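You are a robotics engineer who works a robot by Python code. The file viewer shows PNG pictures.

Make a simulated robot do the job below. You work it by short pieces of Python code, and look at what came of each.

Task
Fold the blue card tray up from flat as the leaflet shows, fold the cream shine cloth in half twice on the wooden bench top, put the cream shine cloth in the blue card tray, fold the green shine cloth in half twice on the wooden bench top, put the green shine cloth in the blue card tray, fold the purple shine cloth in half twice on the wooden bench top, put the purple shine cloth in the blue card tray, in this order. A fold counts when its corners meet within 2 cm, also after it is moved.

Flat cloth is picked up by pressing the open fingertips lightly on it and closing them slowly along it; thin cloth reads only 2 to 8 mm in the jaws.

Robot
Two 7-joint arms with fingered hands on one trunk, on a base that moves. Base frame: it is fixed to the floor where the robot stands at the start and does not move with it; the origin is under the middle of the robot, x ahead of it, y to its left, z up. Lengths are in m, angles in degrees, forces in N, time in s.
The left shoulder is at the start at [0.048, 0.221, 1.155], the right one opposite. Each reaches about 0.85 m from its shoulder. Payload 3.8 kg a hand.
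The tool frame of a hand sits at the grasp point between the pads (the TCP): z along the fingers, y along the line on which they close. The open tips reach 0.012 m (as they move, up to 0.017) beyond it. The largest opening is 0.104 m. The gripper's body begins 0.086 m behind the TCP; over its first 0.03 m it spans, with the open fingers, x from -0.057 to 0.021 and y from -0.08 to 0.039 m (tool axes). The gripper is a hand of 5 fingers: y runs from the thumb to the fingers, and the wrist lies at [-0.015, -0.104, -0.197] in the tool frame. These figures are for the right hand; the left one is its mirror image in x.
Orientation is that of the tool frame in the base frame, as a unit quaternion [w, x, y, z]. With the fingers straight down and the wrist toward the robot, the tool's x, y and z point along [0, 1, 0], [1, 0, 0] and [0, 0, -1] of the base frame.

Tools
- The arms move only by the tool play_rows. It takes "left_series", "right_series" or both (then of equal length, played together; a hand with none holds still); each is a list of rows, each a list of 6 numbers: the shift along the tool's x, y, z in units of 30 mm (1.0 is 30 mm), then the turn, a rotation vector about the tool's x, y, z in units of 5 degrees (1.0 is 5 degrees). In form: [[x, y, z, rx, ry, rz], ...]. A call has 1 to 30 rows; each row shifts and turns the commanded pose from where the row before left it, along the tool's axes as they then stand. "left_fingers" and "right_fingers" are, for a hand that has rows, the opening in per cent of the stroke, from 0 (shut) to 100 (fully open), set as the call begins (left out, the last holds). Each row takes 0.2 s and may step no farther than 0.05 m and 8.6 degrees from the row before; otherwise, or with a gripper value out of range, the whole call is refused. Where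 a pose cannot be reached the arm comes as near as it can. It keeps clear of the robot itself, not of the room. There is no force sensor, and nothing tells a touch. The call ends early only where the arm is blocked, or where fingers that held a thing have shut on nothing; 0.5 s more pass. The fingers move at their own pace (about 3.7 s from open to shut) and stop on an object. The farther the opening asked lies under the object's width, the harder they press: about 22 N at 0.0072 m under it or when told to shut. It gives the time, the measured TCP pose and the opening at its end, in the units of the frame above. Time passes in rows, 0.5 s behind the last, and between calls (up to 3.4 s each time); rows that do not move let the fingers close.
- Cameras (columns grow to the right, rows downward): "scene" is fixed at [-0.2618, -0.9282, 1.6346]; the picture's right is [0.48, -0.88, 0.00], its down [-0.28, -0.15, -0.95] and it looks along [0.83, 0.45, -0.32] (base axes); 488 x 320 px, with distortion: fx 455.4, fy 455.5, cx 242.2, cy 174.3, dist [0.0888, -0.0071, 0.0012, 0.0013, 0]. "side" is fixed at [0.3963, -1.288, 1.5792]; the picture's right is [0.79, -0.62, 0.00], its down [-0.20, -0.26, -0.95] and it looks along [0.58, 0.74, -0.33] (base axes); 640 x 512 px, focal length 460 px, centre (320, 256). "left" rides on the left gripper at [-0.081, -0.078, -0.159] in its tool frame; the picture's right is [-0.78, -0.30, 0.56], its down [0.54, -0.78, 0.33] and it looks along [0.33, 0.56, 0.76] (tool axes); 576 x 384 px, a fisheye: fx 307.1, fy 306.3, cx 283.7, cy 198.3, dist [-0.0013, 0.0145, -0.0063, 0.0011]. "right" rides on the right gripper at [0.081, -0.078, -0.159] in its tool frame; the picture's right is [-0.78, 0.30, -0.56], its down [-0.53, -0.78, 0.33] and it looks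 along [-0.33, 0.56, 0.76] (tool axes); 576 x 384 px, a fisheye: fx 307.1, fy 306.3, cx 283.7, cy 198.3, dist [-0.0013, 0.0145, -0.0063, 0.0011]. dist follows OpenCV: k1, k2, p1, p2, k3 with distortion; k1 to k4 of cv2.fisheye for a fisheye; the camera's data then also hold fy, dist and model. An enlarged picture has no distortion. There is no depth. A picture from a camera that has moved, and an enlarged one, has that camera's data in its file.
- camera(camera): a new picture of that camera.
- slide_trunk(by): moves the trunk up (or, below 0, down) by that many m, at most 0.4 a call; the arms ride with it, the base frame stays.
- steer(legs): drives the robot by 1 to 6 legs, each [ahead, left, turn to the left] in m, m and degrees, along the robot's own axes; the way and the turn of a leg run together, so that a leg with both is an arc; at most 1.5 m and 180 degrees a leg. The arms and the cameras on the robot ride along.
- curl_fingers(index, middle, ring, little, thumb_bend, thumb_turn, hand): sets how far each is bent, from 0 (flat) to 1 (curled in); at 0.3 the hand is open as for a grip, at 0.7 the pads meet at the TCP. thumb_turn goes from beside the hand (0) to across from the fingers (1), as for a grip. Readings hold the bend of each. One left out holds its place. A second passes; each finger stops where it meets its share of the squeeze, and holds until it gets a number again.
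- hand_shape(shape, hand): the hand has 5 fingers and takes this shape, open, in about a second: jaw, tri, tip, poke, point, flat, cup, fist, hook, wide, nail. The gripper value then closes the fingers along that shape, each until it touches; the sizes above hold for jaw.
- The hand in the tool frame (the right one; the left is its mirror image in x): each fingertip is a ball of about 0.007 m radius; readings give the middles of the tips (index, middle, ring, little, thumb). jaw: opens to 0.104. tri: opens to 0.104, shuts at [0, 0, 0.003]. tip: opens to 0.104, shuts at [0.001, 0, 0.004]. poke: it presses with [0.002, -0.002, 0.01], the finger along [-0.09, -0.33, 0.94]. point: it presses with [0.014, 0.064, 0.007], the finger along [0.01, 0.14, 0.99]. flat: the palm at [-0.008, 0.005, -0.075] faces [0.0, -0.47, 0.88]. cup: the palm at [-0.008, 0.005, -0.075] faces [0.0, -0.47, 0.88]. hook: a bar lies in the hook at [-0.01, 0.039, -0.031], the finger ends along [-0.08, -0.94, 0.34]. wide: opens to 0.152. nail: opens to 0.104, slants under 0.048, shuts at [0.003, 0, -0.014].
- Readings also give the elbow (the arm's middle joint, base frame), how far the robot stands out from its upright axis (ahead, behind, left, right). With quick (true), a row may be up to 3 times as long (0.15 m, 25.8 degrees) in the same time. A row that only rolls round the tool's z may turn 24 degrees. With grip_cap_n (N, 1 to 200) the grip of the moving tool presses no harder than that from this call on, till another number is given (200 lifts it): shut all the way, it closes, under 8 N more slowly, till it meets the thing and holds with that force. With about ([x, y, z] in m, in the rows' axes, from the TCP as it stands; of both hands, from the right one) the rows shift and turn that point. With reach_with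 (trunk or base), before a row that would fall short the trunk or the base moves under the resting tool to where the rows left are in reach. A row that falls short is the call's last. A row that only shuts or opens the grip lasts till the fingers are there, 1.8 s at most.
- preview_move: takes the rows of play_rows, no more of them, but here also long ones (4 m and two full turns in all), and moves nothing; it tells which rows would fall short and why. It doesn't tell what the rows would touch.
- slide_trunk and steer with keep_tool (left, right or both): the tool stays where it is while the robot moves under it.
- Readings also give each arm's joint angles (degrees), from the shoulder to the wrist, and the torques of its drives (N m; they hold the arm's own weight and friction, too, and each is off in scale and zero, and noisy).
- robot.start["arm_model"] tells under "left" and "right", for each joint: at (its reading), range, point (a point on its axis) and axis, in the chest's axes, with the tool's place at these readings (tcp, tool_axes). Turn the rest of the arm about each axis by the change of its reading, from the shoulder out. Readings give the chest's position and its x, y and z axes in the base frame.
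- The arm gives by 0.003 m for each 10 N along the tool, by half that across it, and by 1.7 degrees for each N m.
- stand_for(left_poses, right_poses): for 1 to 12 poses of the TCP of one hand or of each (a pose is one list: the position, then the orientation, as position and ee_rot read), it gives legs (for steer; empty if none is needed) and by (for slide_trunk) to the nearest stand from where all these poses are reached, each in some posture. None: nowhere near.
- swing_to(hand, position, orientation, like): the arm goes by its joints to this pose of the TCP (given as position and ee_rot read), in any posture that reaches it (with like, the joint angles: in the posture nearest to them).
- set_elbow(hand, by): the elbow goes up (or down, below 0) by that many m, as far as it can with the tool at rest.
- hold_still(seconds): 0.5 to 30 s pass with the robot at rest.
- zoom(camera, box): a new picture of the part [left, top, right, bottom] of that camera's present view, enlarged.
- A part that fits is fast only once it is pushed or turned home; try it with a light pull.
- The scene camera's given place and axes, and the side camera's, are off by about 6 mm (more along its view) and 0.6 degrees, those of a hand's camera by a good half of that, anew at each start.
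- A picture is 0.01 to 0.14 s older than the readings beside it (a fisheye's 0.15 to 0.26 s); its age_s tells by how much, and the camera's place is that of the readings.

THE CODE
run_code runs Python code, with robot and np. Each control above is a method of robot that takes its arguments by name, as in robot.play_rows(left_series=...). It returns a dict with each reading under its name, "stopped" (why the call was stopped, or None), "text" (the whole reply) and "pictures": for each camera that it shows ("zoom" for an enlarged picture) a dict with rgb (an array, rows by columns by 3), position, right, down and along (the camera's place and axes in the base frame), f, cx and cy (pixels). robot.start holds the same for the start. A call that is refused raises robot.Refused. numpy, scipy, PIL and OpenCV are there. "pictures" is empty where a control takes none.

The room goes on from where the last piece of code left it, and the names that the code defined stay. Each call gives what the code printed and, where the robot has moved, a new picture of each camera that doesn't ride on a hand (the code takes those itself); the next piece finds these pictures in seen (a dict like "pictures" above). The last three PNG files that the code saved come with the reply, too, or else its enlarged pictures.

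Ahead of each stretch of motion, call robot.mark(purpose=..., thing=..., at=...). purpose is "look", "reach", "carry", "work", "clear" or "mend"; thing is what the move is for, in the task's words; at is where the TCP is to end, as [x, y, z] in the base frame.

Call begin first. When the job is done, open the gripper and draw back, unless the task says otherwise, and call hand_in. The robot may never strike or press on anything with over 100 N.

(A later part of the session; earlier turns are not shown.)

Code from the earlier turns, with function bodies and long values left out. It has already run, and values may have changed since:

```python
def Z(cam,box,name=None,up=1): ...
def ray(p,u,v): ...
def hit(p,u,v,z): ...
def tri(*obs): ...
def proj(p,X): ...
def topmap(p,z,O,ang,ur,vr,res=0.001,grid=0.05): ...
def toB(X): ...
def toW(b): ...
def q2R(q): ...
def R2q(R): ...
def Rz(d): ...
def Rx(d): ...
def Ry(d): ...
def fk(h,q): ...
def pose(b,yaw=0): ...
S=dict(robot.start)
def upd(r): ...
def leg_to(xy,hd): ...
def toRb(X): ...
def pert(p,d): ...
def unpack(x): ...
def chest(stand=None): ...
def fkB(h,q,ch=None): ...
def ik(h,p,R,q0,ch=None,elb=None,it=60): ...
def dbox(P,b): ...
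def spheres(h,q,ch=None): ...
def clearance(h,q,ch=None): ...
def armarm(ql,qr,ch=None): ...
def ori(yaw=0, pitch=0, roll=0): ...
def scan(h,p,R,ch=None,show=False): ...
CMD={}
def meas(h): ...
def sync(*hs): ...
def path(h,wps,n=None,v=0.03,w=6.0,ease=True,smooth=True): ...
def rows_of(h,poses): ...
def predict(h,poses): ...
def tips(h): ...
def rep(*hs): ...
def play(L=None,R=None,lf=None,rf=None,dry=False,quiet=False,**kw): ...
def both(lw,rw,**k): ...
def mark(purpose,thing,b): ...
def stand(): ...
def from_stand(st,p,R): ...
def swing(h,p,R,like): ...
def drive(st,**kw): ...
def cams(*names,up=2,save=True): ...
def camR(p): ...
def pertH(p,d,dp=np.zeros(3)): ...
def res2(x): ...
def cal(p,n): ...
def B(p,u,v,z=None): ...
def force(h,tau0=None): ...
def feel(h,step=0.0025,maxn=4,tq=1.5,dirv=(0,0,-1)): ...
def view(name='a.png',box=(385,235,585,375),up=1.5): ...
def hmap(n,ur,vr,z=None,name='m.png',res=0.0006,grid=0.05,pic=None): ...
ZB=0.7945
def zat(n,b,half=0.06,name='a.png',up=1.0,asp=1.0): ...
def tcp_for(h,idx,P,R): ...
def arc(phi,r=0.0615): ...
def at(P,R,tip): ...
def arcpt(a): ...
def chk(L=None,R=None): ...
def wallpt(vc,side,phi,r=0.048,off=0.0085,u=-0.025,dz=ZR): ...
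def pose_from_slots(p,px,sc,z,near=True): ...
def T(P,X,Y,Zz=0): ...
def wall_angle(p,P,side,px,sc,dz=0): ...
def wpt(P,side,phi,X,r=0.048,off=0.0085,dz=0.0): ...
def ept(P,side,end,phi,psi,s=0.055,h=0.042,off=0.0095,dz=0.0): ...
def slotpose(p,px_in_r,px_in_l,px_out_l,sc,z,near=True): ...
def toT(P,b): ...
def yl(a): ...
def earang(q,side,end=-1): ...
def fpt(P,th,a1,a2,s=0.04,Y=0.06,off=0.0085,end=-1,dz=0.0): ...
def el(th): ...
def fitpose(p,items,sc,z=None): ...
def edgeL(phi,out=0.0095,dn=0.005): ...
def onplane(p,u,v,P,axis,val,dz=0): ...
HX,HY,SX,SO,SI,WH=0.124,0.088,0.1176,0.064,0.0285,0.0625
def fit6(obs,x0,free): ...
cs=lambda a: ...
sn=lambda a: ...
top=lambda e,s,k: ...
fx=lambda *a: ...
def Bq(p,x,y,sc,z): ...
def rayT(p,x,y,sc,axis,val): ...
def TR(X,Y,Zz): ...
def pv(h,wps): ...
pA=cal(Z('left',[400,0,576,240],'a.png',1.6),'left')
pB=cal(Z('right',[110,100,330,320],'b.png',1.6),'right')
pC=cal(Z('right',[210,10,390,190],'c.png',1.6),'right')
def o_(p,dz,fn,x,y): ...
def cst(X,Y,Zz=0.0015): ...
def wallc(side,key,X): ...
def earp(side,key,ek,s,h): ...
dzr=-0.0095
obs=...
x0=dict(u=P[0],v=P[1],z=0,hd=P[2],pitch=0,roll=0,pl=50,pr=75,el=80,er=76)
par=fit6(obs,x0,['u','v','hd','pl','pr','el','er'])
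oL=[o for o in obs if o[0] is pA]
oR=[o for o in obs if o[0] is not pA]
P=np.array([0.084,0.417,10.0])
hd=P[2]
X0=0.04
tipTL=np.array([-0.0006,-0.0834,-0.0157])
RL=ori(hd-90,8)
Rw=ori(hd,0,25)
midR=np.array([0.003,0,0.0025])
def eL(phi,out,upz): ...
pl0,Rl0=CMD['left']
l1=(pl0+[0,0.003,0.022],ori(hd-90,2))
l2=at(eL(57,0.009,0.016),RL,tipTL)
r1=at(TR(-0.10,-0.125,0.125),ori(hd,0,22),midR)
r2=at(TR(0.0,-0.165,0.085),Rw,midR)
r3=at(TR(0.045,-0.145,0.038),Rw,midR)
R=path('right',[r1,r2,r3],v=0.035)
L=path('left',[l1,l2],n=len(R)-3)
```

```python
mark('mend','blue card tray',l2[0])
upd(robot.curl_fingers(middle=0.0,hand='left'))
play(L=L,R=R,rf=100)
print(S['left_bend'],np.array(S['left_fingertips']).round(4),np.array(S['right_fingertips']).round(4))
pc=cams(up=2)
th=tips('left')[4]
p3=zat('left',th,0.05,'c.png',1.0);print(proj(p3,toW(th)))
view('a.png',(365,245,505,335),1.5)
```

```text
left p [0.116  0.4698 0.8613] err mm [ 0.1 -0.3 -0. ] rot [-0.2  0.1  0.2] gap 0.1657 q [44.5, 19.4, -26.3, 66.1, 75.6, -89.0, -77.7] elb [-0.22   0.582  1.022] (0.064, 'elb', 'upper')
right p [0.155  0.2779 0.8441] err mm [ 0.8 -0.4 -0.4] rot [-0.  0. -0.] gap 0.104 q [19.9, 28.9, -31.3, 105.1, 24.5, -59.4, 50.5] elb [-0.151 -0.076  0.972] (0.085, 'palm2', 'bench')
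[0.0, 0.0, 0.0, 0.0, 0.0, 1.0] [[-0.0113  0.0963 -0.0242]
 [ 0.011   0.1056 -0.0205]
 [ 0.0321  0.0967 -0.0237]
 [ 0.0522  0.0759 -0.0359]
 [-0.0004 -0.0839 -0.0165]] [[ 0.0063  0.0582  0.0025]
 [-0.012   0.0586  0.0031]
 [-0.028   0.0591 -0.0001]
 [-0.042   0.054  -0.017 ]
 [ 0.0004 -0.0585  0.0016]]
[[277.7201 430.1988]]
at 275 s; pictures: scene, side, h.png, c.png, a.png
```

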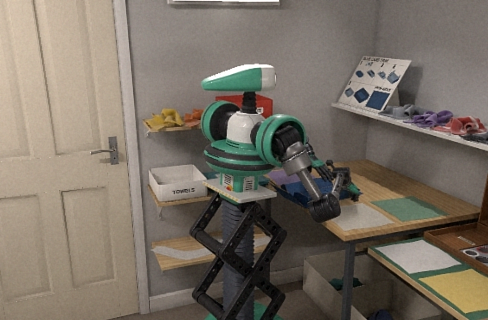

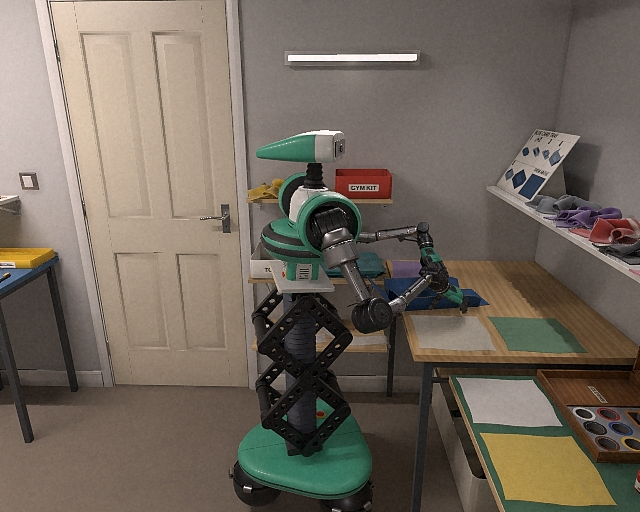

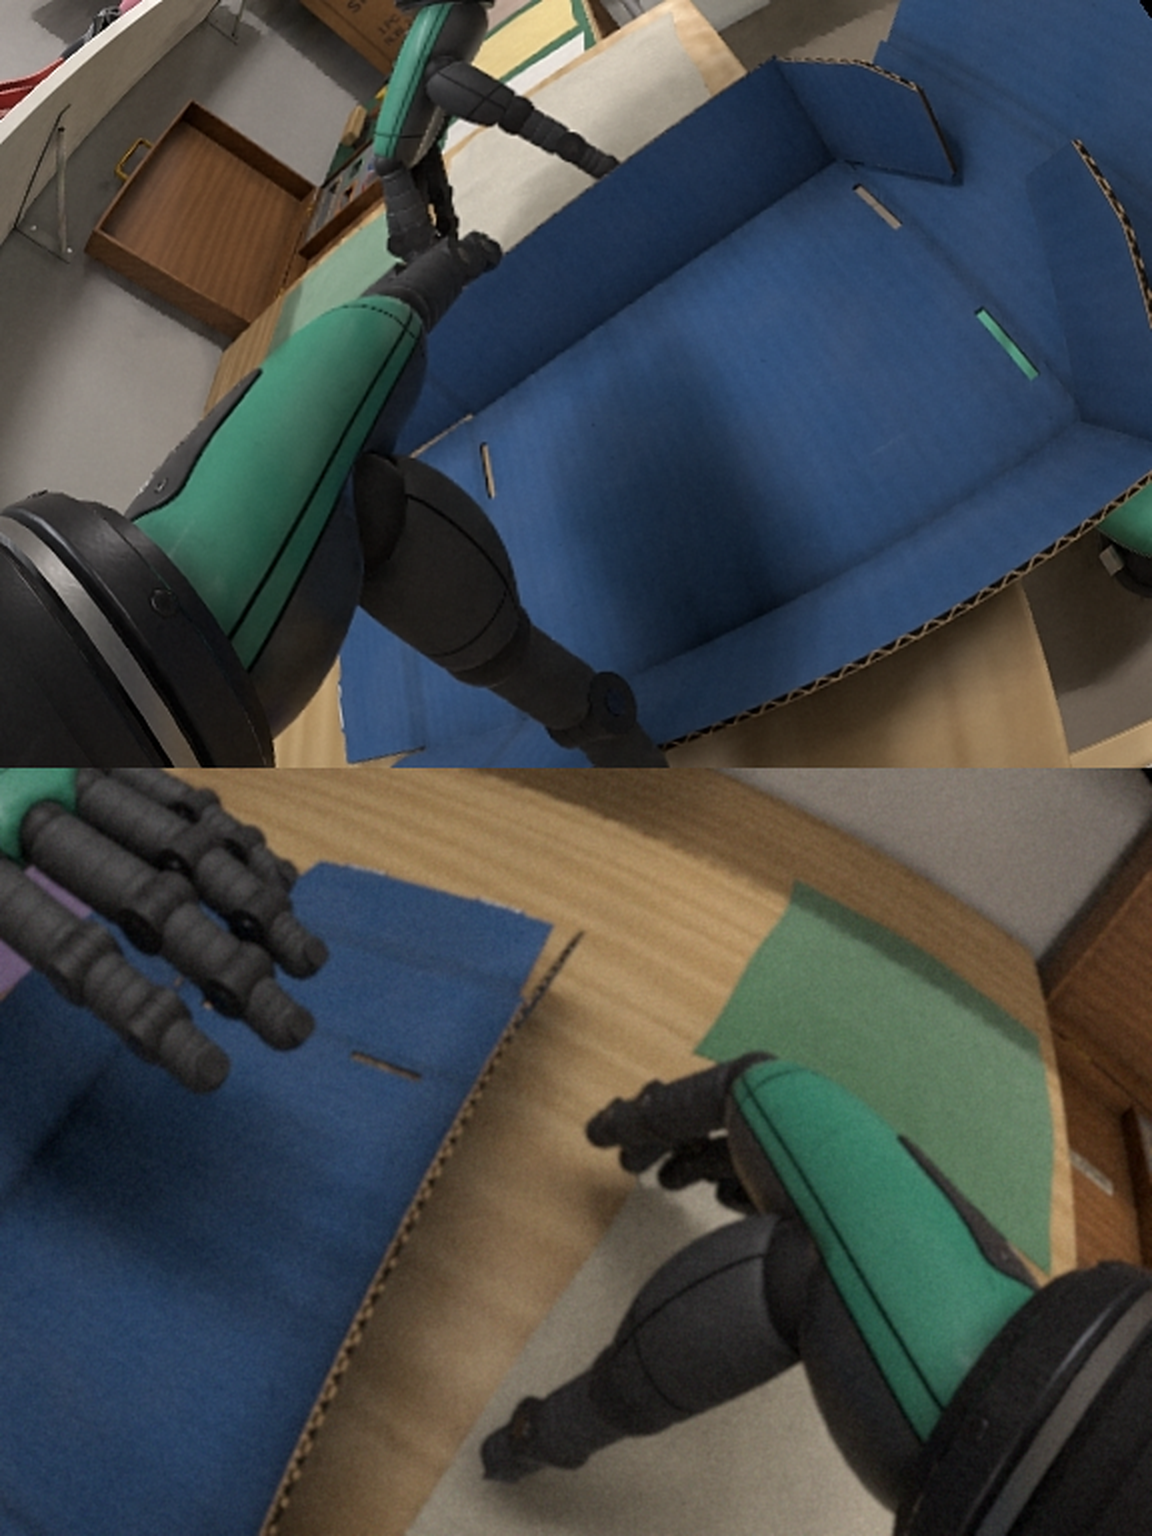

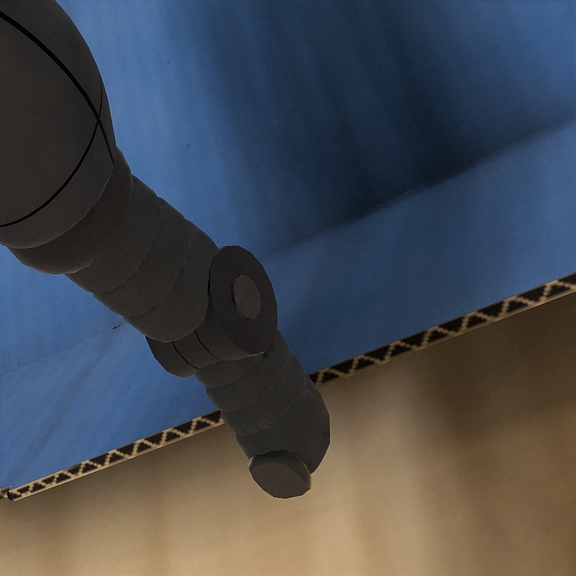

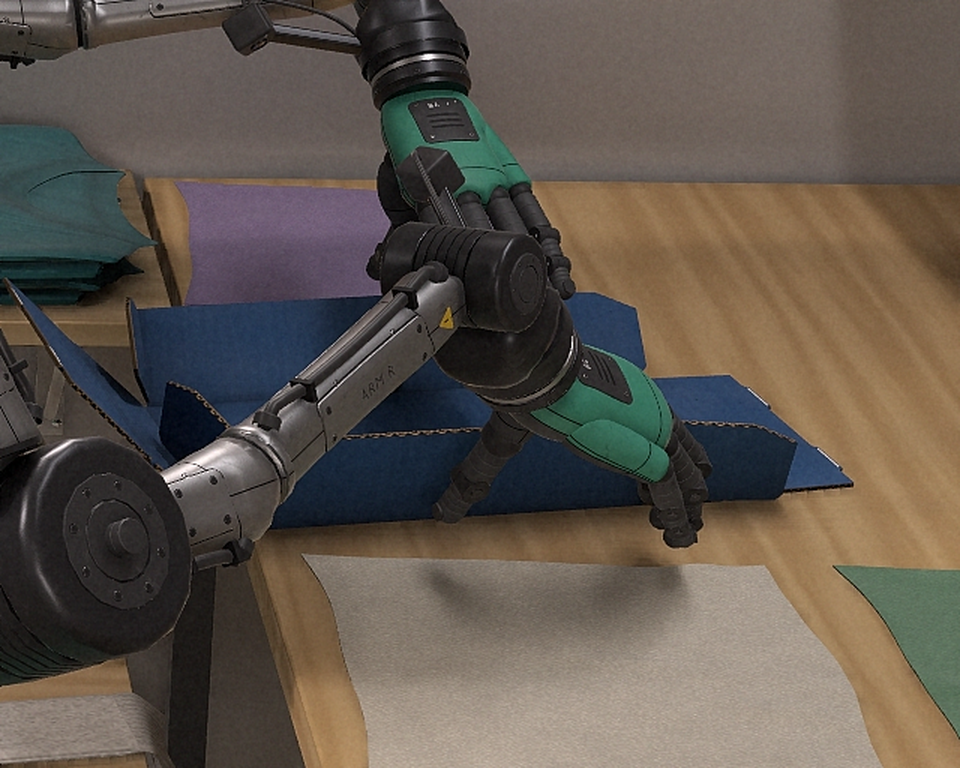

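```python
pl=cal(pc['left'],'left');prr=cal(pc['right'],'right')
def o2(p,dz,fn,x,y): return (p,dz,fn,np.array([x,y])/2)
obs=[o2(pl,0,cst(-SX,-SO),858,187),o2(pl,0,cst(-SX,-SI),897,226),o2(pl,0,cst(-SX,SI),980,311),o2(pl,0,cst(-SX,SO),1034,378),o2(pl,0,cst(SX,-SO),485,444),o2(pl,0,cst(SX,-SI),491,497)]
x0=dict(u=P[0],v=P[1],z=0,hd=P[2],pitch=0,roll=0)
par=fit6(obs,x0,['u','v','hd','z']);P=np.array([par['u'],par['v'],par['hd']])
print('far slot by right cam',toT(P,B(prr,354/2,288/2,ZB+.003+.0095)).round(4),toT(P,B(prr,419/2,309/2,ZB+.003+.0095)).round(4))
def wallang(p,x,y,sc,side,dz=0,Hh=0.0635):
    a=toT(P,toB(p['position'])-[0,0,dz]);b=toT(P,B(p,x/sc,y/sc,ZB)-[0,0,dz]);d=b-a
    c=np.array([a[1]-side*HY,a[2]]);e=d[1:];A_=e@e;B_=2*c@e;C_=c@c-Hh**2;t=(-B_-np.sqrt(max(B_*B_-4*A_*C_,0)))/(2*A_);q=a+t*d
    return q.round(4),round(np.degrees(np.arctan2(q[2],side*q[1]-HY)),1)
for x,y in((1152,477),(1020,572),(665,746)): print('L',wallang(pl,x,y,2,1))
print('L zoom',wallang(p3,320,378,1,1),wallang(p3,215,419,1,1))
for x,y in((776,58),(610,172),(505,255)): print('R by left',wallang(pl,x,y,2,-1))
for x,y in((268,768),(400,472),(525,242)): print('R by right',wallang(prr,x,y,2,-1,0.0095))
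print([toT(P,t).round(4) for t in tips('left')]);print([toT(P,t-[0,0,0.0095]).round(4) for t in tips('right')])
```

```text
{'u': 0.0849, 'v': 0.4162, 'z': 0.0007, 'hd': 10.3366, 'pitch': 0.0, 'roll': 0.0} res mm [-0.6  0.5  1.1  1.  -0.3 -0.1  0.4 -0.8 -1.1 -0.2  0.5 -0.3]
far slot by right cam [ 0.1208 -0.0285  0.011 ] [ 0.1218 -0.0614  0.011 ]
L (array([-0.1094,  0.1259,  0.0509]), np.float64(53.3))
L (array([-0.0661,  0.1256,  0.0512]), np.float64(53.7))
L (array([0.0384, 0.125 , 0.0516]), np.float64(54.4))
L zoom (array([0.0386, 0.1252, 0.0515]), np.float64(54.2)) (array([0.0639, 0.1253, 0.0514]), np.float64(54.1))
R by left (array([-0.1217, -0.1064,  0.0608]), np.float64(73.2))
R by left (array([-0.0236, -0.1097,  0.0597]), np.float64(70.0))
R by left (array([ 0.0423, -0.1056,  0.061 ]), np.float64(73.9))
R by right (array([-0.0599, -0.1031,  0.0617]), np.float64(76.2))
R by right (array([ 0.0247, -0.1028,  0.0618]), np.float64(76.5))
R by right (array([ 0.1215, -0.104 ,  0.0614]), np.float64(75.4))
[array([ 0.0287, -0.0447,  0.1029]), array([ 0.051 , -0.0545,  0.1005]), array([ 0.0721, -0.0453,  0.1023]), array([ 0.0923, -0.023 ,  0.1114]), array([0.04  , 0.1326, 0.0698])]
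[array([ 0.1024, -0.1422,  0.0389]), array([ 0.1026, -0.1585,  0.0307]), array([ 0.103 , -0.1744,  0.0268]), array([ 0.0978, -0.1942,  0.0362]), array([-0.0144, -0.1471,  0.0374])]
at 275 s; pictures: none, as the robot has not moved
```

```python
hd=P[2];Rw=ori(hd-2.3,0,25)
def Lk(phi,pt,pre,out=0.0095): return at(eL(phi,out,0.002-pre),ori(hd-90,pt),tipTL)
def Rk(Y,Zz): return at(TR(0.044,Y,Zz),Rw,midR)
L=path('left',[Lk(54,8,0.0)],n=4,ease=False);R=path('right',[Rk(-0.108,0.046)],n=4,ease=False)
ph=np.linspace(54,89,11)[1:]
for i,f in enumerate(ph):
    t=(i+1)/10
    L.append(Lk(f,8-2.5*t,np.interp(f,[54,60,70,80,90],[0.001,0.004,0.0055,0.006,0.006])))
    R.append(Rk(np.interp(t,[0,0.3,1],[-0.105,-0.097,-0.0885]),0.046-0.006*t))
print(chk(L,R))
mark('mend','blue card tray',L[-1][0])
play(L=L,R=R)
print([toT(P,t).round(4) for t in tips('left')]);print([toT(P,t-[0,0,0.0095]).round(4) for t in tips('right')])
pc=cams(up=2)
th=tips('left')[4]
p3=zat('left',th,0.05,'c.png',1.0);print(proj(p3,toW(th)))
view('a.png',(365,245,505,335),1.5)
```

```text
chk left err 0.0 (0.065, 'elb', 'upper') [ 44.  16. -30.  66.  72. -86. -75.] [-0.214  0.567  1.019]
 chk right err 0.0001 (0.086, 'palm2', 'bench') [ 23.  20. -36. 102.  15. -63.  56.] [-0.146 -0.032  0.962]
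 armarm (0.085, 'palm2', 'palm2')
True
left p [0.1225 0.4388 0.8531] err mm [0.1 1.5 5.2] rot [1.2 0.1 0.1] gap 0.1663 q [44.8, 16.4, -29.8, 67.0, 70.8, -86.4, -73.6] elb [-0.213  0.568  1.021] (0.076, 'elb', 'upper')
right p [0.1452 0.3317 0.8476] err mm [ 0.6 -1.5  1.1] rot [ 0.1  0.  -0.1] gap 0.0941 q [23.1, 20.9, -36.0, 102.2, 15.4, -62.8, 56.7] elb [-0.144 -0.034  0.963] (0.088, 'palm2', 'bench')
[array([ 0.0299, -0.0787,  0.0884]), array([ 0.0522, -0.0882,  0.0854]), array([ 0.0733, -0.0791,  0.088 ]), array([ 0.0933, -0.0574,  0.0986]), array([0.0412, 0.1017, 0.0681])]
[array([ 0.1045, -0.0895,  0.0426]), array([ 0.1023, -0.1059,  0.0342]), array([ 0.1021, -0.1218,  0.0303]), array([ 0.0961, -0.1414,  0.0396]), array([-0.0158, -0.0909,  0.0411])]
[[279.8564 439.9315]]
at 281 s; pictures: scene, side, h.png, c.png, a.png
```

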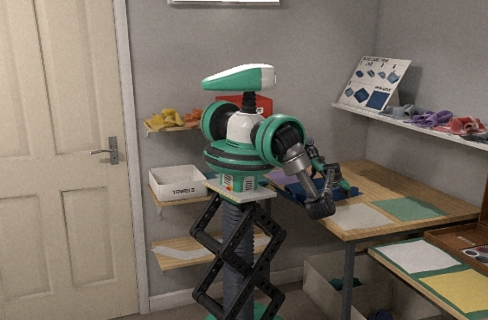

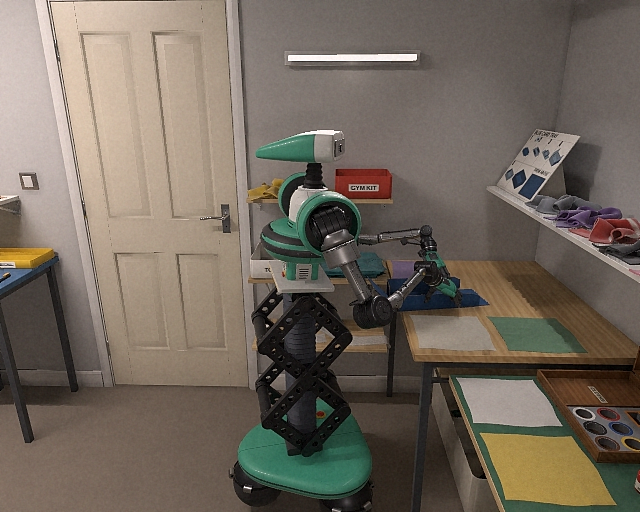

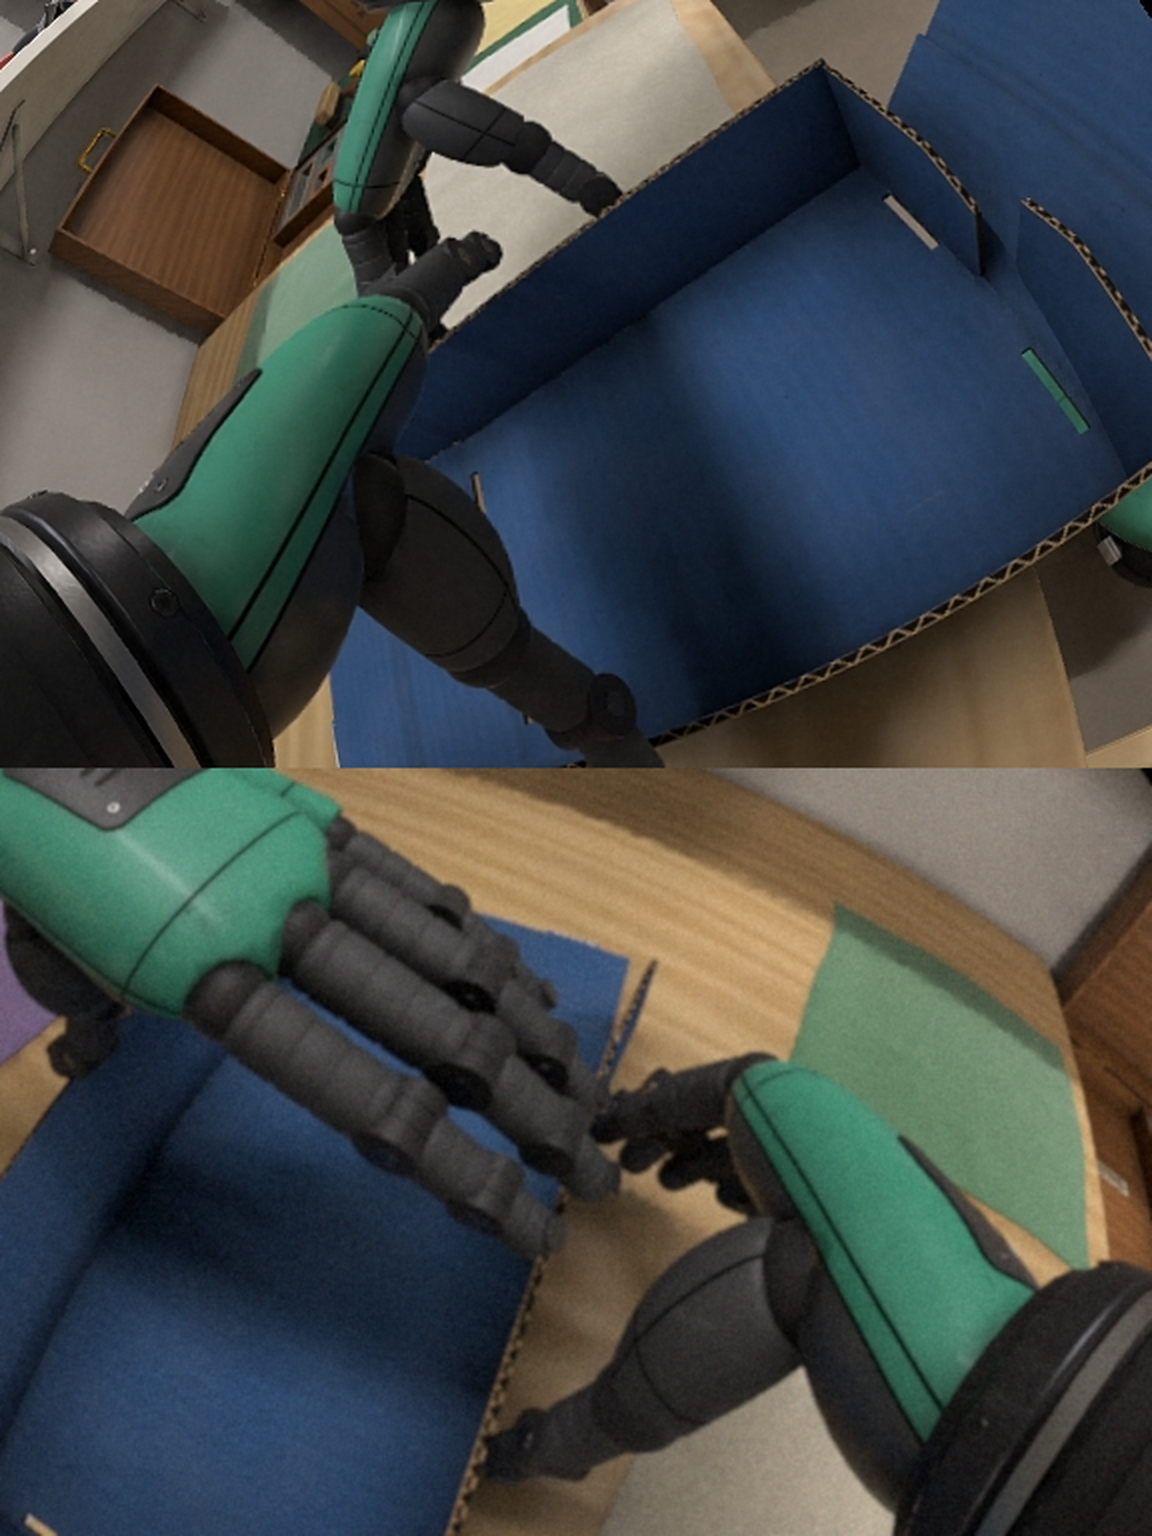

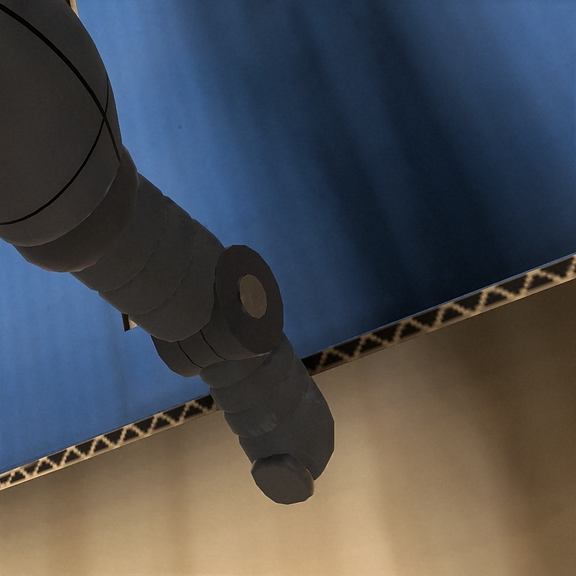

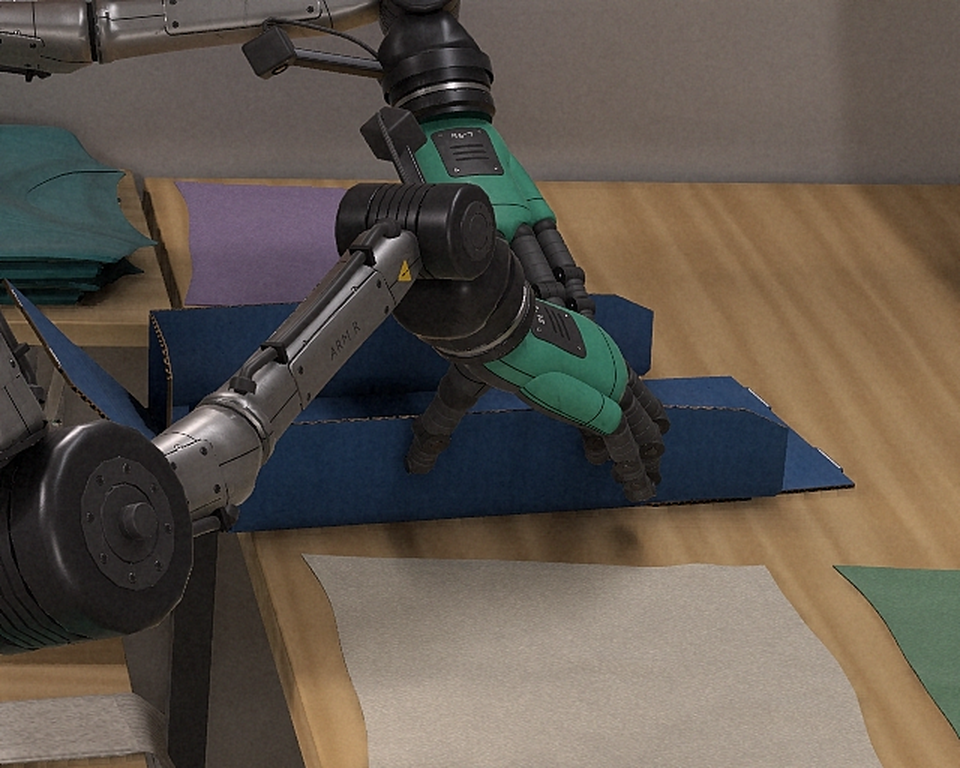

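```python
pl=cal(pc['left'],'left');prr=cal(pc['right'],'right')
obs=[o2(pl,0,cst(-SX,-SO),888,197),o2(pl,0,cst(-SX,-SI),934,246),o2(pl,0,cst(-SX,SI),1026,351),o2(pl,0,cst(-SX,SO),1084,430),o2(pl,0,cst(SX,-SO),474,474)]
par=fit6(obs,dict(u=P[0],v=P[1],z=0.0007,hd=P[2],pitch=0,roll=0),['u','v','hd']);P=np.array([par['u'],par['v'],par['hd']])
print('L zoom',wallang(p3,310,364,1,1),wallang(p3,210,402,1,1),wallang(pl,1152,468,2,1))
for x,y in((822,62),(620,199),(450,330)): print('R by left',wallang(pl,x,y,2,-1))
for x,y in((452,768),(540,497)): print('R by right',wallang(prr,x,y,2,-1,0.0095))
print([toT(P,t).round(4) for t in tips('left')])
print('middle tip seen by right cam',toT(P,B(prr,600/2,(1180-768)/2,tips('left')[1][2]+0.0095)).round(4))
```

```text
{'u': 0.0853, 'v': 0.4158, 'z': 0.0007, 'hd': 10.3376, 'pitch': 0.0, 'roll': 0.0} res mm [-0.8  0.1  0.8  0.7 -0.1 -0.2  0.3 -0.3 -0.1 -0.3]
L zoom (array([0.0339, 0.0932, 0.0633]), np.float64(85.3)) (array([0.056 , 0.0931, 0.0633]), np.float64(85.4)) (array([-0.1041,  0.0939,  0.0632]), np.float64(84.7))
R by left (array([-0.1208, -0.0873,  0.0635]), np.float64(90.6))
R by left (array([-0.0223, -0.0884,  0.0635]), np.float64(89.6))
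R by left (array([ 0.0693, -0.0882,  0.0635]), np.float64(89.9))
R by right (array([-0.042 , -0.0849,  0.0634]), np.float64(92.8))
R by right (array([ 0.0331, -0.0849,  0.0634]), np.float64(92.8))
[array([ 0.0296, -0.0783,  0.0884]), array([ 0.0519, -0.0878,  0.0854]), array([ 0.073 , -0.0787,  0.088 ]), array([ 0.093 , -0.057 ,  0.0986]), array([0.0409, 0.1021, 0.0681])]
middle tip seen by right cam [ 0.0512 -0.0926  0.0949]
at 281 s; pictures: none, as the robot has not moved
```

```python
dY=Rz(hd)@np.array([0,-1,0.])
thB=tips('left')[4].copy()+0.005*dY+[0,0,0.0004]; tT=np.array(S['left_fingertips'][4])
pf,_=at(thB,ori(hd-90,-1.7),tT); pf=pf+0.0008*dY+np.array([0,0,-0.0075]);Rf=ori(hd-90,-0.7)
p0,R0_=CMD['left']
L=path('left',[(p0+0.004*dY+[0,0,-0.001],R0_),(pf,Rf)],n=6)
mark('work','blue card tray',pf)
play(L=L)
print([toT(P,t).round(4) for t in tips('left')])
pr,Rr=CMD['right']
mark('clear','blue card tray',pr+0.03*dY)
play(R=path('right',[(pr+0.03*dY+[0,0,0.004],Rr)],n=4)); rep('left')
print([toT(P,t).round(4) for t in tips('left')])
pc=cams(up=2)
th=tips('left')[4]
p3=zat('left',th,0.05,'c.png',1.0);print(proj(p3,toW(th)))
```

```text
left p [0.1236 0.4352 0.845 ] err mm [0.6 0.5 7.9] rot [ 1.1 -0.2  0.3] gap 0.167 q [46.0, 15.6, -33.4, 67.6, 66.0, -86.1, -70.5] elb [-0.207  0.564  1.023] (0.076, 'elb', 'upper')
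[array([ 0.0299, -0.0859,  0.0715]), array([ 0.0526, -0.094 ,  0.0663]), array([ 0.0739, -0.0869,  0.0706]), array([ 0.0936, -0.0646,  0.0829]), array([0.0411, 0.0967, 0.069 ])]
right p [0.1503 0.3041 0.8503] err mm [ 0.3  0.3 -0.2] rot [0.1 0.2 0. ] gap 0.0987 q [21.5, 24.9, -33.5, 104.4, 19.3, -62.0, 54.6] elb [-0.147 -0.056  0.967] (0.09, 'palm2', 'bench')
left p [0.1235 0.435  0.8451] err mm [0.5 0.3 8. ] rot [ 1.  -0.2  0.2] gap 0.1703 q [46.0, 15.6, -33.4, 67.7, 66.0, -86.0, -70.5] elb [-0.208  0.564  1.023] (0.076, 'elb', 'upper')
[array([ 0.0299, -0.089 ,  0.0744]), array([ 0.0524, -0.0946,  0.0647]), array([ 0.0726, -0.0866,  0.0704]), array([ 0.0933, -0.0648,  0.0832]), array([0.0411, 0.0965, 0.0689])]
[[277.1915 438.7595]]
at 285 s; pictures: scene, side, h.png, c.png
```

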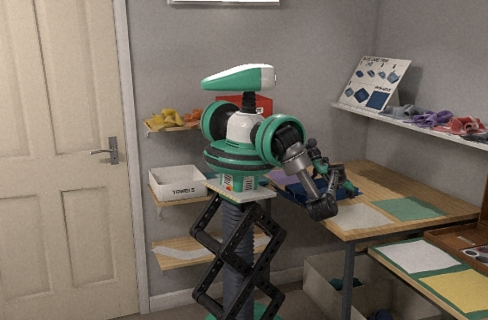

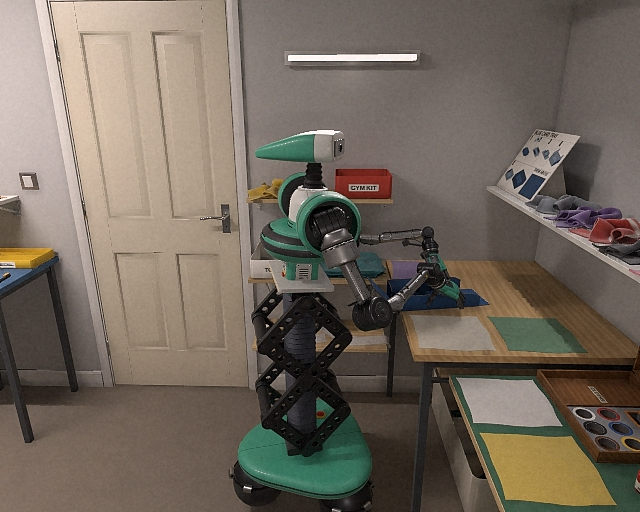

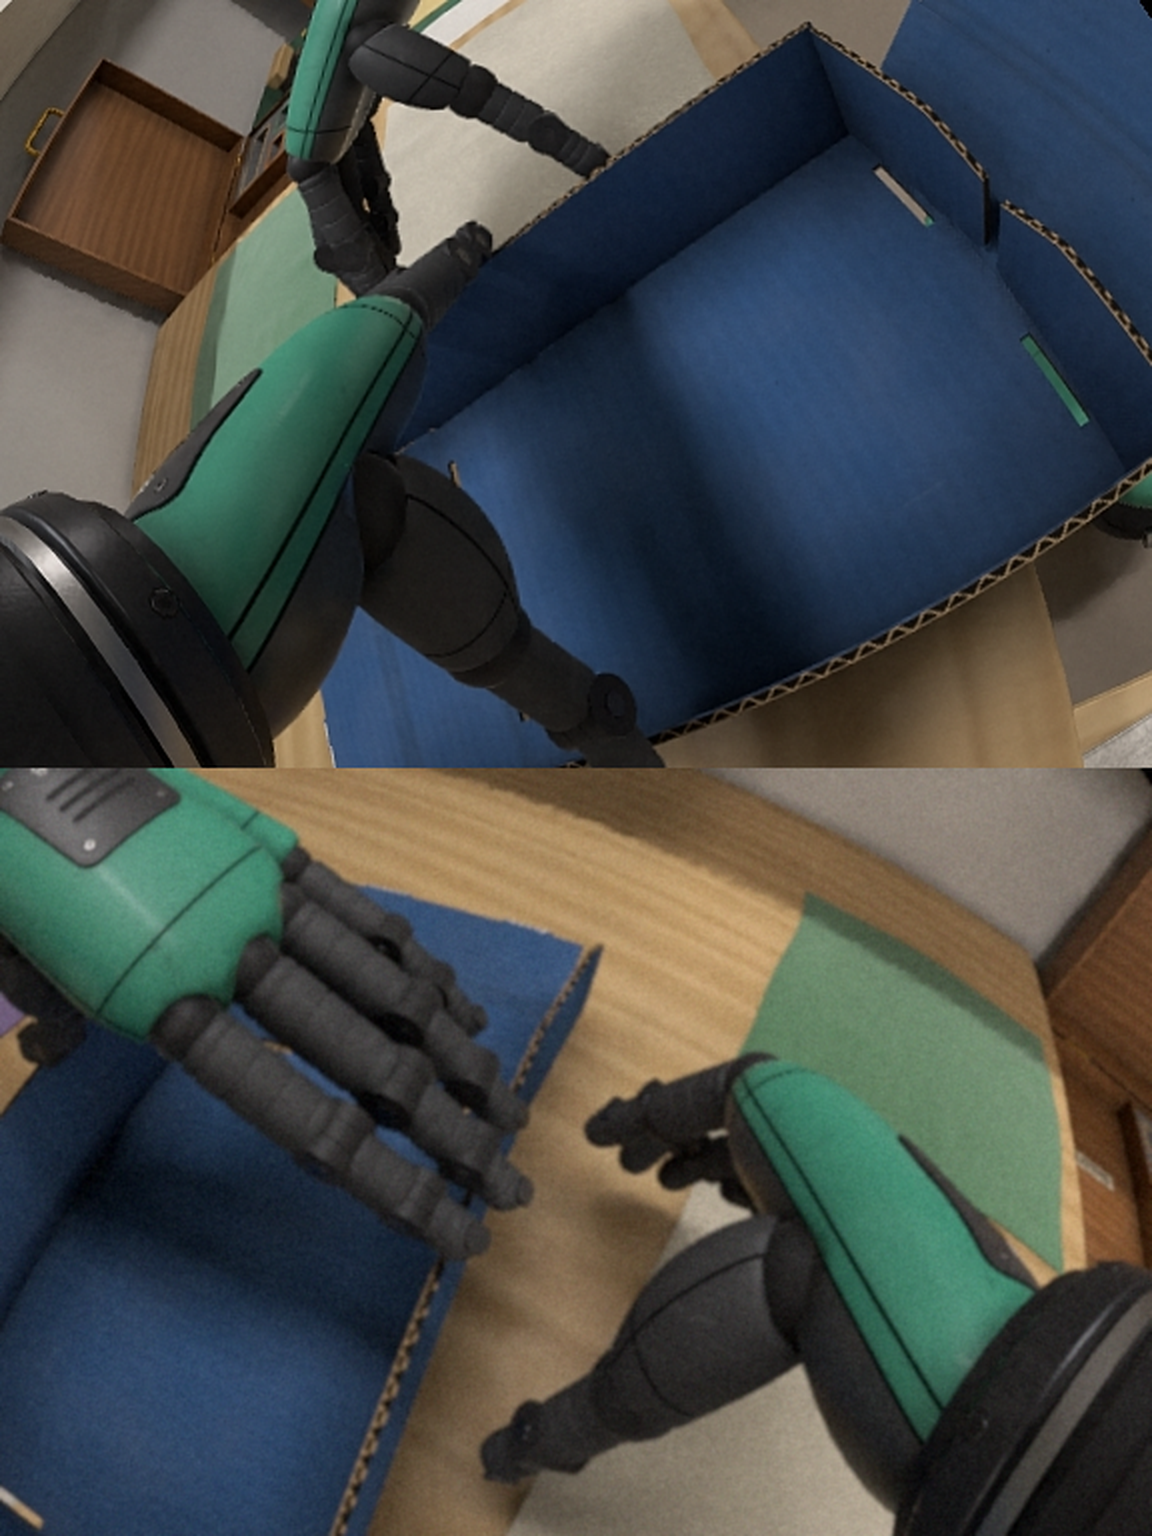

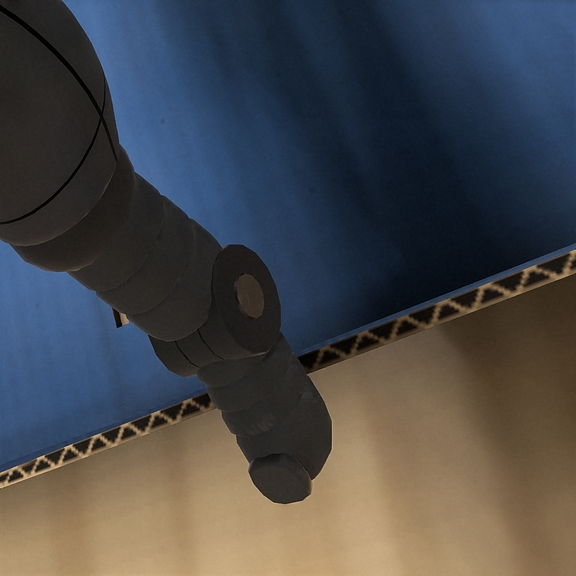

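```python
hd=P[2];Rj=ori(hd,0,15)
tpT=np.array([-0.0009,-0.0374,0.0026])
k1=(CMD['right'][0]+[-0.04,-0.02,0.055],CMD['right'][1])
k2=at(TR(-0.17,-0.09,0.125),ori(hd,0,18),tpT)
k3=at(TR(-0.234,-0.008,0.120),Rj,tpT)
k4=at(TR(-0.240,-0.005,0.076),Rj,tpT)
t=pv('right',[k1,k2,k3,k4]);print(t[:200])
R=path('right',[k1,k2,k3],v=0.04)
if t.startswith('every') and chk(None,path('right',[k1,k2,k3,k4])):
    mark('reach','blue card tray',k3[0])
    play(R=R,rf=55); rep('left')
    pc=cams(up=2)
    pA=cal(Z('left',[400,0,576,240],'a.png',1.6),'left')
    pB=cal(Z('right',[110,100,330,320],'b.png',1.6),'right')
    print([toT(P,t-[0,0,0.0095]).round(4) for t in tips('right')])
```

```text
every row is in reach | right fingertips at the last pose, as now bent (base frame): [[1.664, -0.129, 0.883], [1.656, -0.143, 0.878], [1.647, -0.159, 0.877], [1.635, -0.174, 0.89], [1.559, -0.074, 0.8
 chk right err 0.0 (0.1, 'palm2', 'bench') [ 14.  15. -68. 130. -17. -97.  75.] [-0.206 -0.009  0.936]
 armarm (0.064, 'elb', 'cam')
right p [-0.1055  0.3731  0.9283] err mm [1.2 0.2 0.1] rot [ 0.2 -0.2  0.1] gap 0.0574 q [17.0, 11.1, -64.9, 133.9, -15.1, -103.9, 70.9] elb [-0.194  0.013  0.937] (0.16, 'elb', 'bench')
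left p [0.1236 0.4346 0.8452] err mm [ 0.6 -0.   8.1] rot [ 0.9 -0.3  0.2] gap 0.17 q [46.0, 15.7, -33.3, 67.8, 66.1, -86.1, -70.5] elb [-0.208  0.564  1.022] (0.076, 'elb', 'upper')
[array([-0.1608, -0.0007,  0.1204]), array([-0.1584, -0.0165,  0.1166]), array([-0.1594, -0.0338,  0.1144]), array([-0.157 , -0.0526,  0.123 ]), array([-0.2315, -0.0077,  0.1196])]
at 287 s; pictures: scene, side, h.png, a.png, b.png
```

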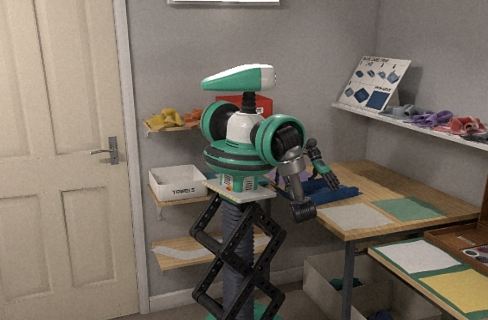

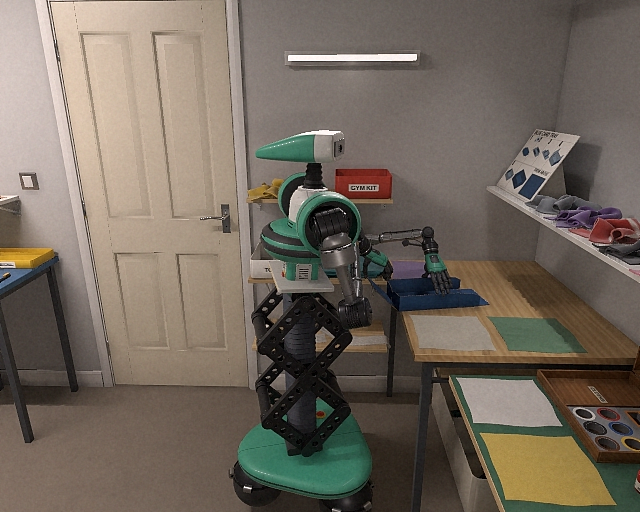

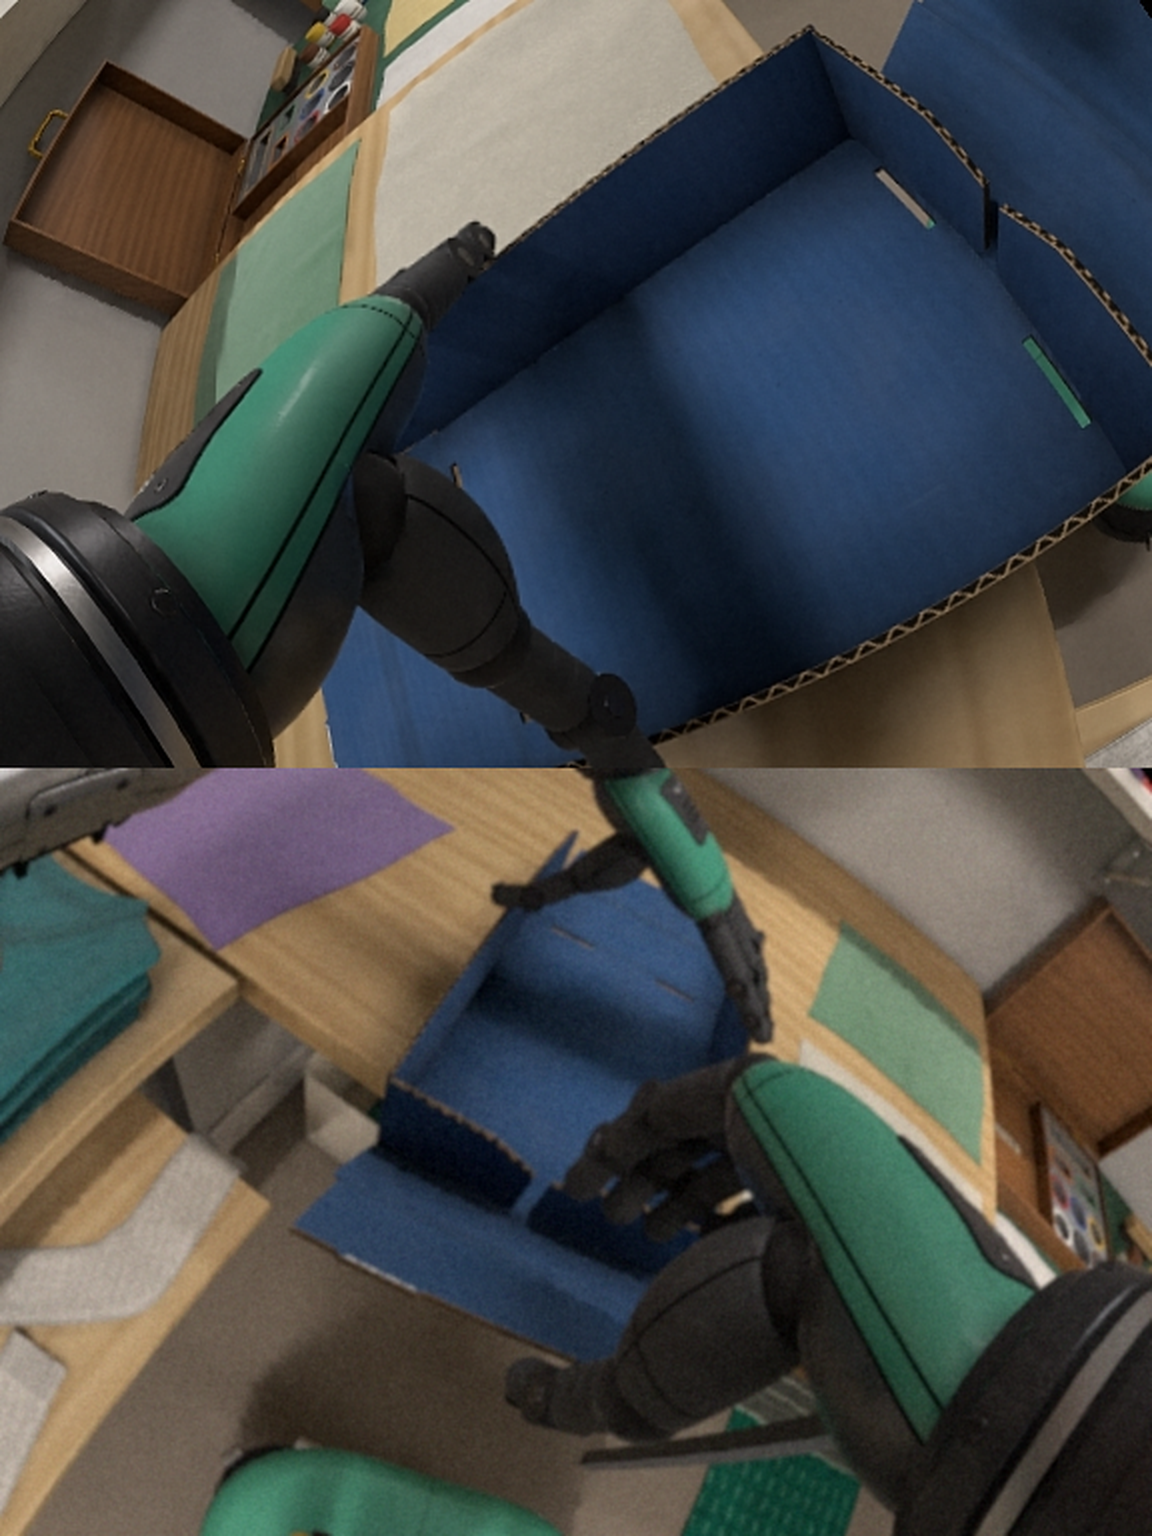

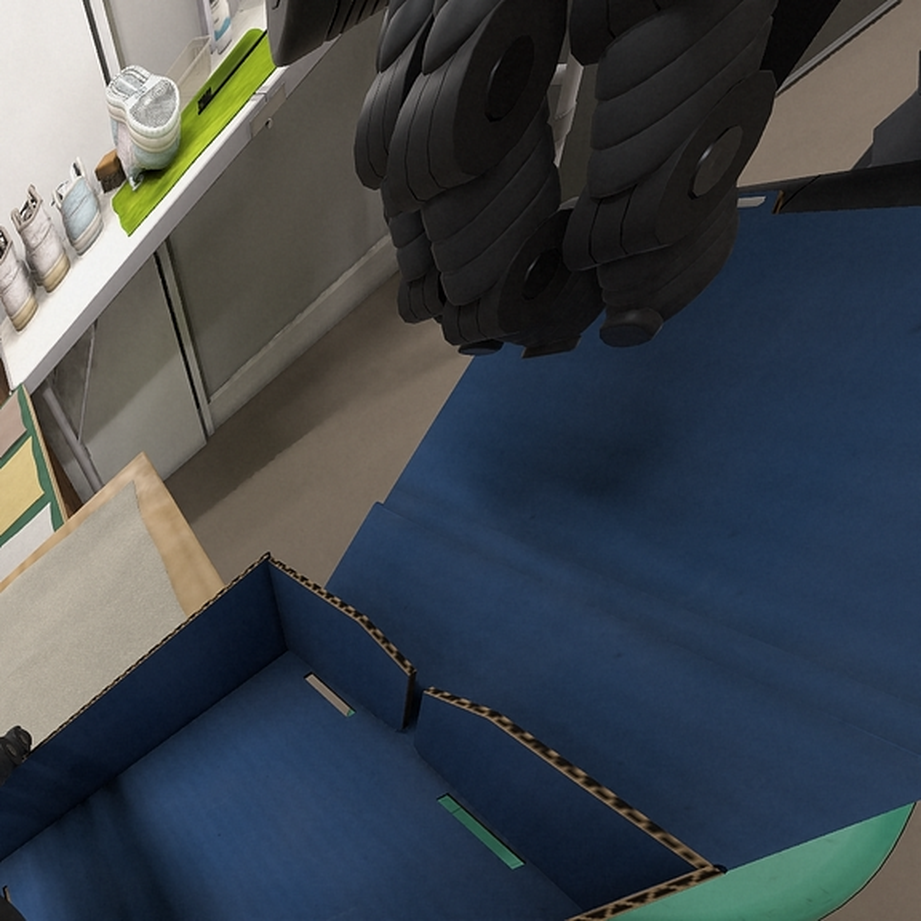

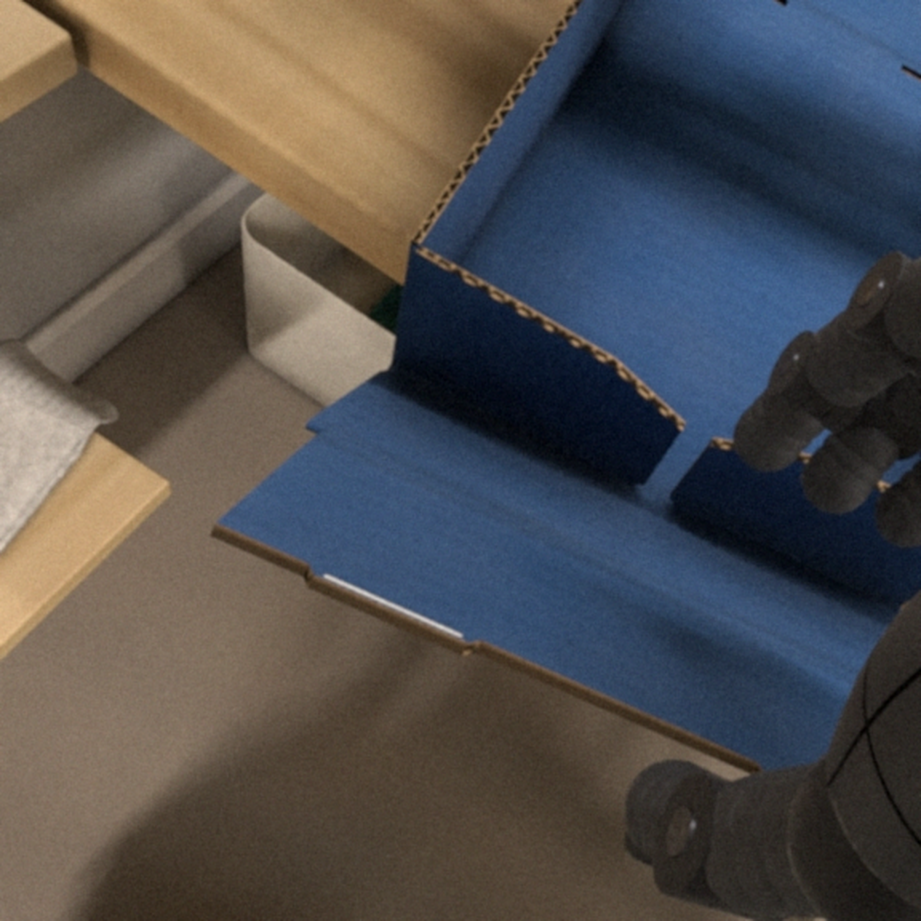

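```python
def rayR(p,x,y,sc,axis,val,dz=0.0095):
    a=toT(P,toB(p['position'])-[0,0,dz]);b=toT(P,B(p,x/sc,y/sc,ZB)-[0,0,dz]);d=b-a;t=(val-a[axis])/d[axis];return (a+t*d).round(4)
print('cam',toT(P,toB(pB['position'])).round(3))
print('Lwall top corner',rayR(pB,415,245,1.6,2,0.0635),'base corner',rayR(pB,392,370,1.6,2,0.0),'flap tip on z=.095',rayR(pB,214,532,1.6,2,0.095),rayR(pB,620,708,1.6,2,0.095),'outer corner',rayR(pB,307,428,1.6,2,0.046))
print('left cam flap',rayR(pA,377,502,1.6,1,-0.0895,0),rayR(pA,905,208,1.6,2,0.095,0))
def tipk(th,dz=-0.021,dx=-0.0085,r=0.135): 
    a=np.radians(th);return (-HX-r*np.cos(a)+dx,-0.005,r*np.sin(a)+dz)
wp=[k4]+[at(TR(*tipk(t)),Rj,tpT) for t in(47,55,65,75,83,90)]
R=path('right',[k4],n=4)
CM=CMD['right'];CMD['right']=R[-1];R+=path('right',wp[1:],v=0.016);CMD['right']=CM
print(len(R),chk(None,R),pv('right',wp)[:50])
```

```text
cam [-0.274  0.03   0.303]
Lwall top corner [-0.1195  0.0853  0.0635] base corner [-0.1203  0.0863  0.    ] flap tip on z=.095 [-0.2138  0.079   0.095 ] [-0.2135  0.0005  0.095 ] outer corner [-0.1678  0.0869  0.046 ]
left cam flap [-0.1699 -0.0895  0.047 ] [-0.2182 -0.0084  0.095 ]
 chk right err 0.0001 (0.148, 'elb', 'bench') [ 25.  10. -53. 121.  -3. -95.  65.] [-0.156  0.027  0.952]
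 armarm (0.064, 'elb', 'cam')
13 True every row is in reach | right fingertips at the la
at 287 s; pictures: scene, side
```

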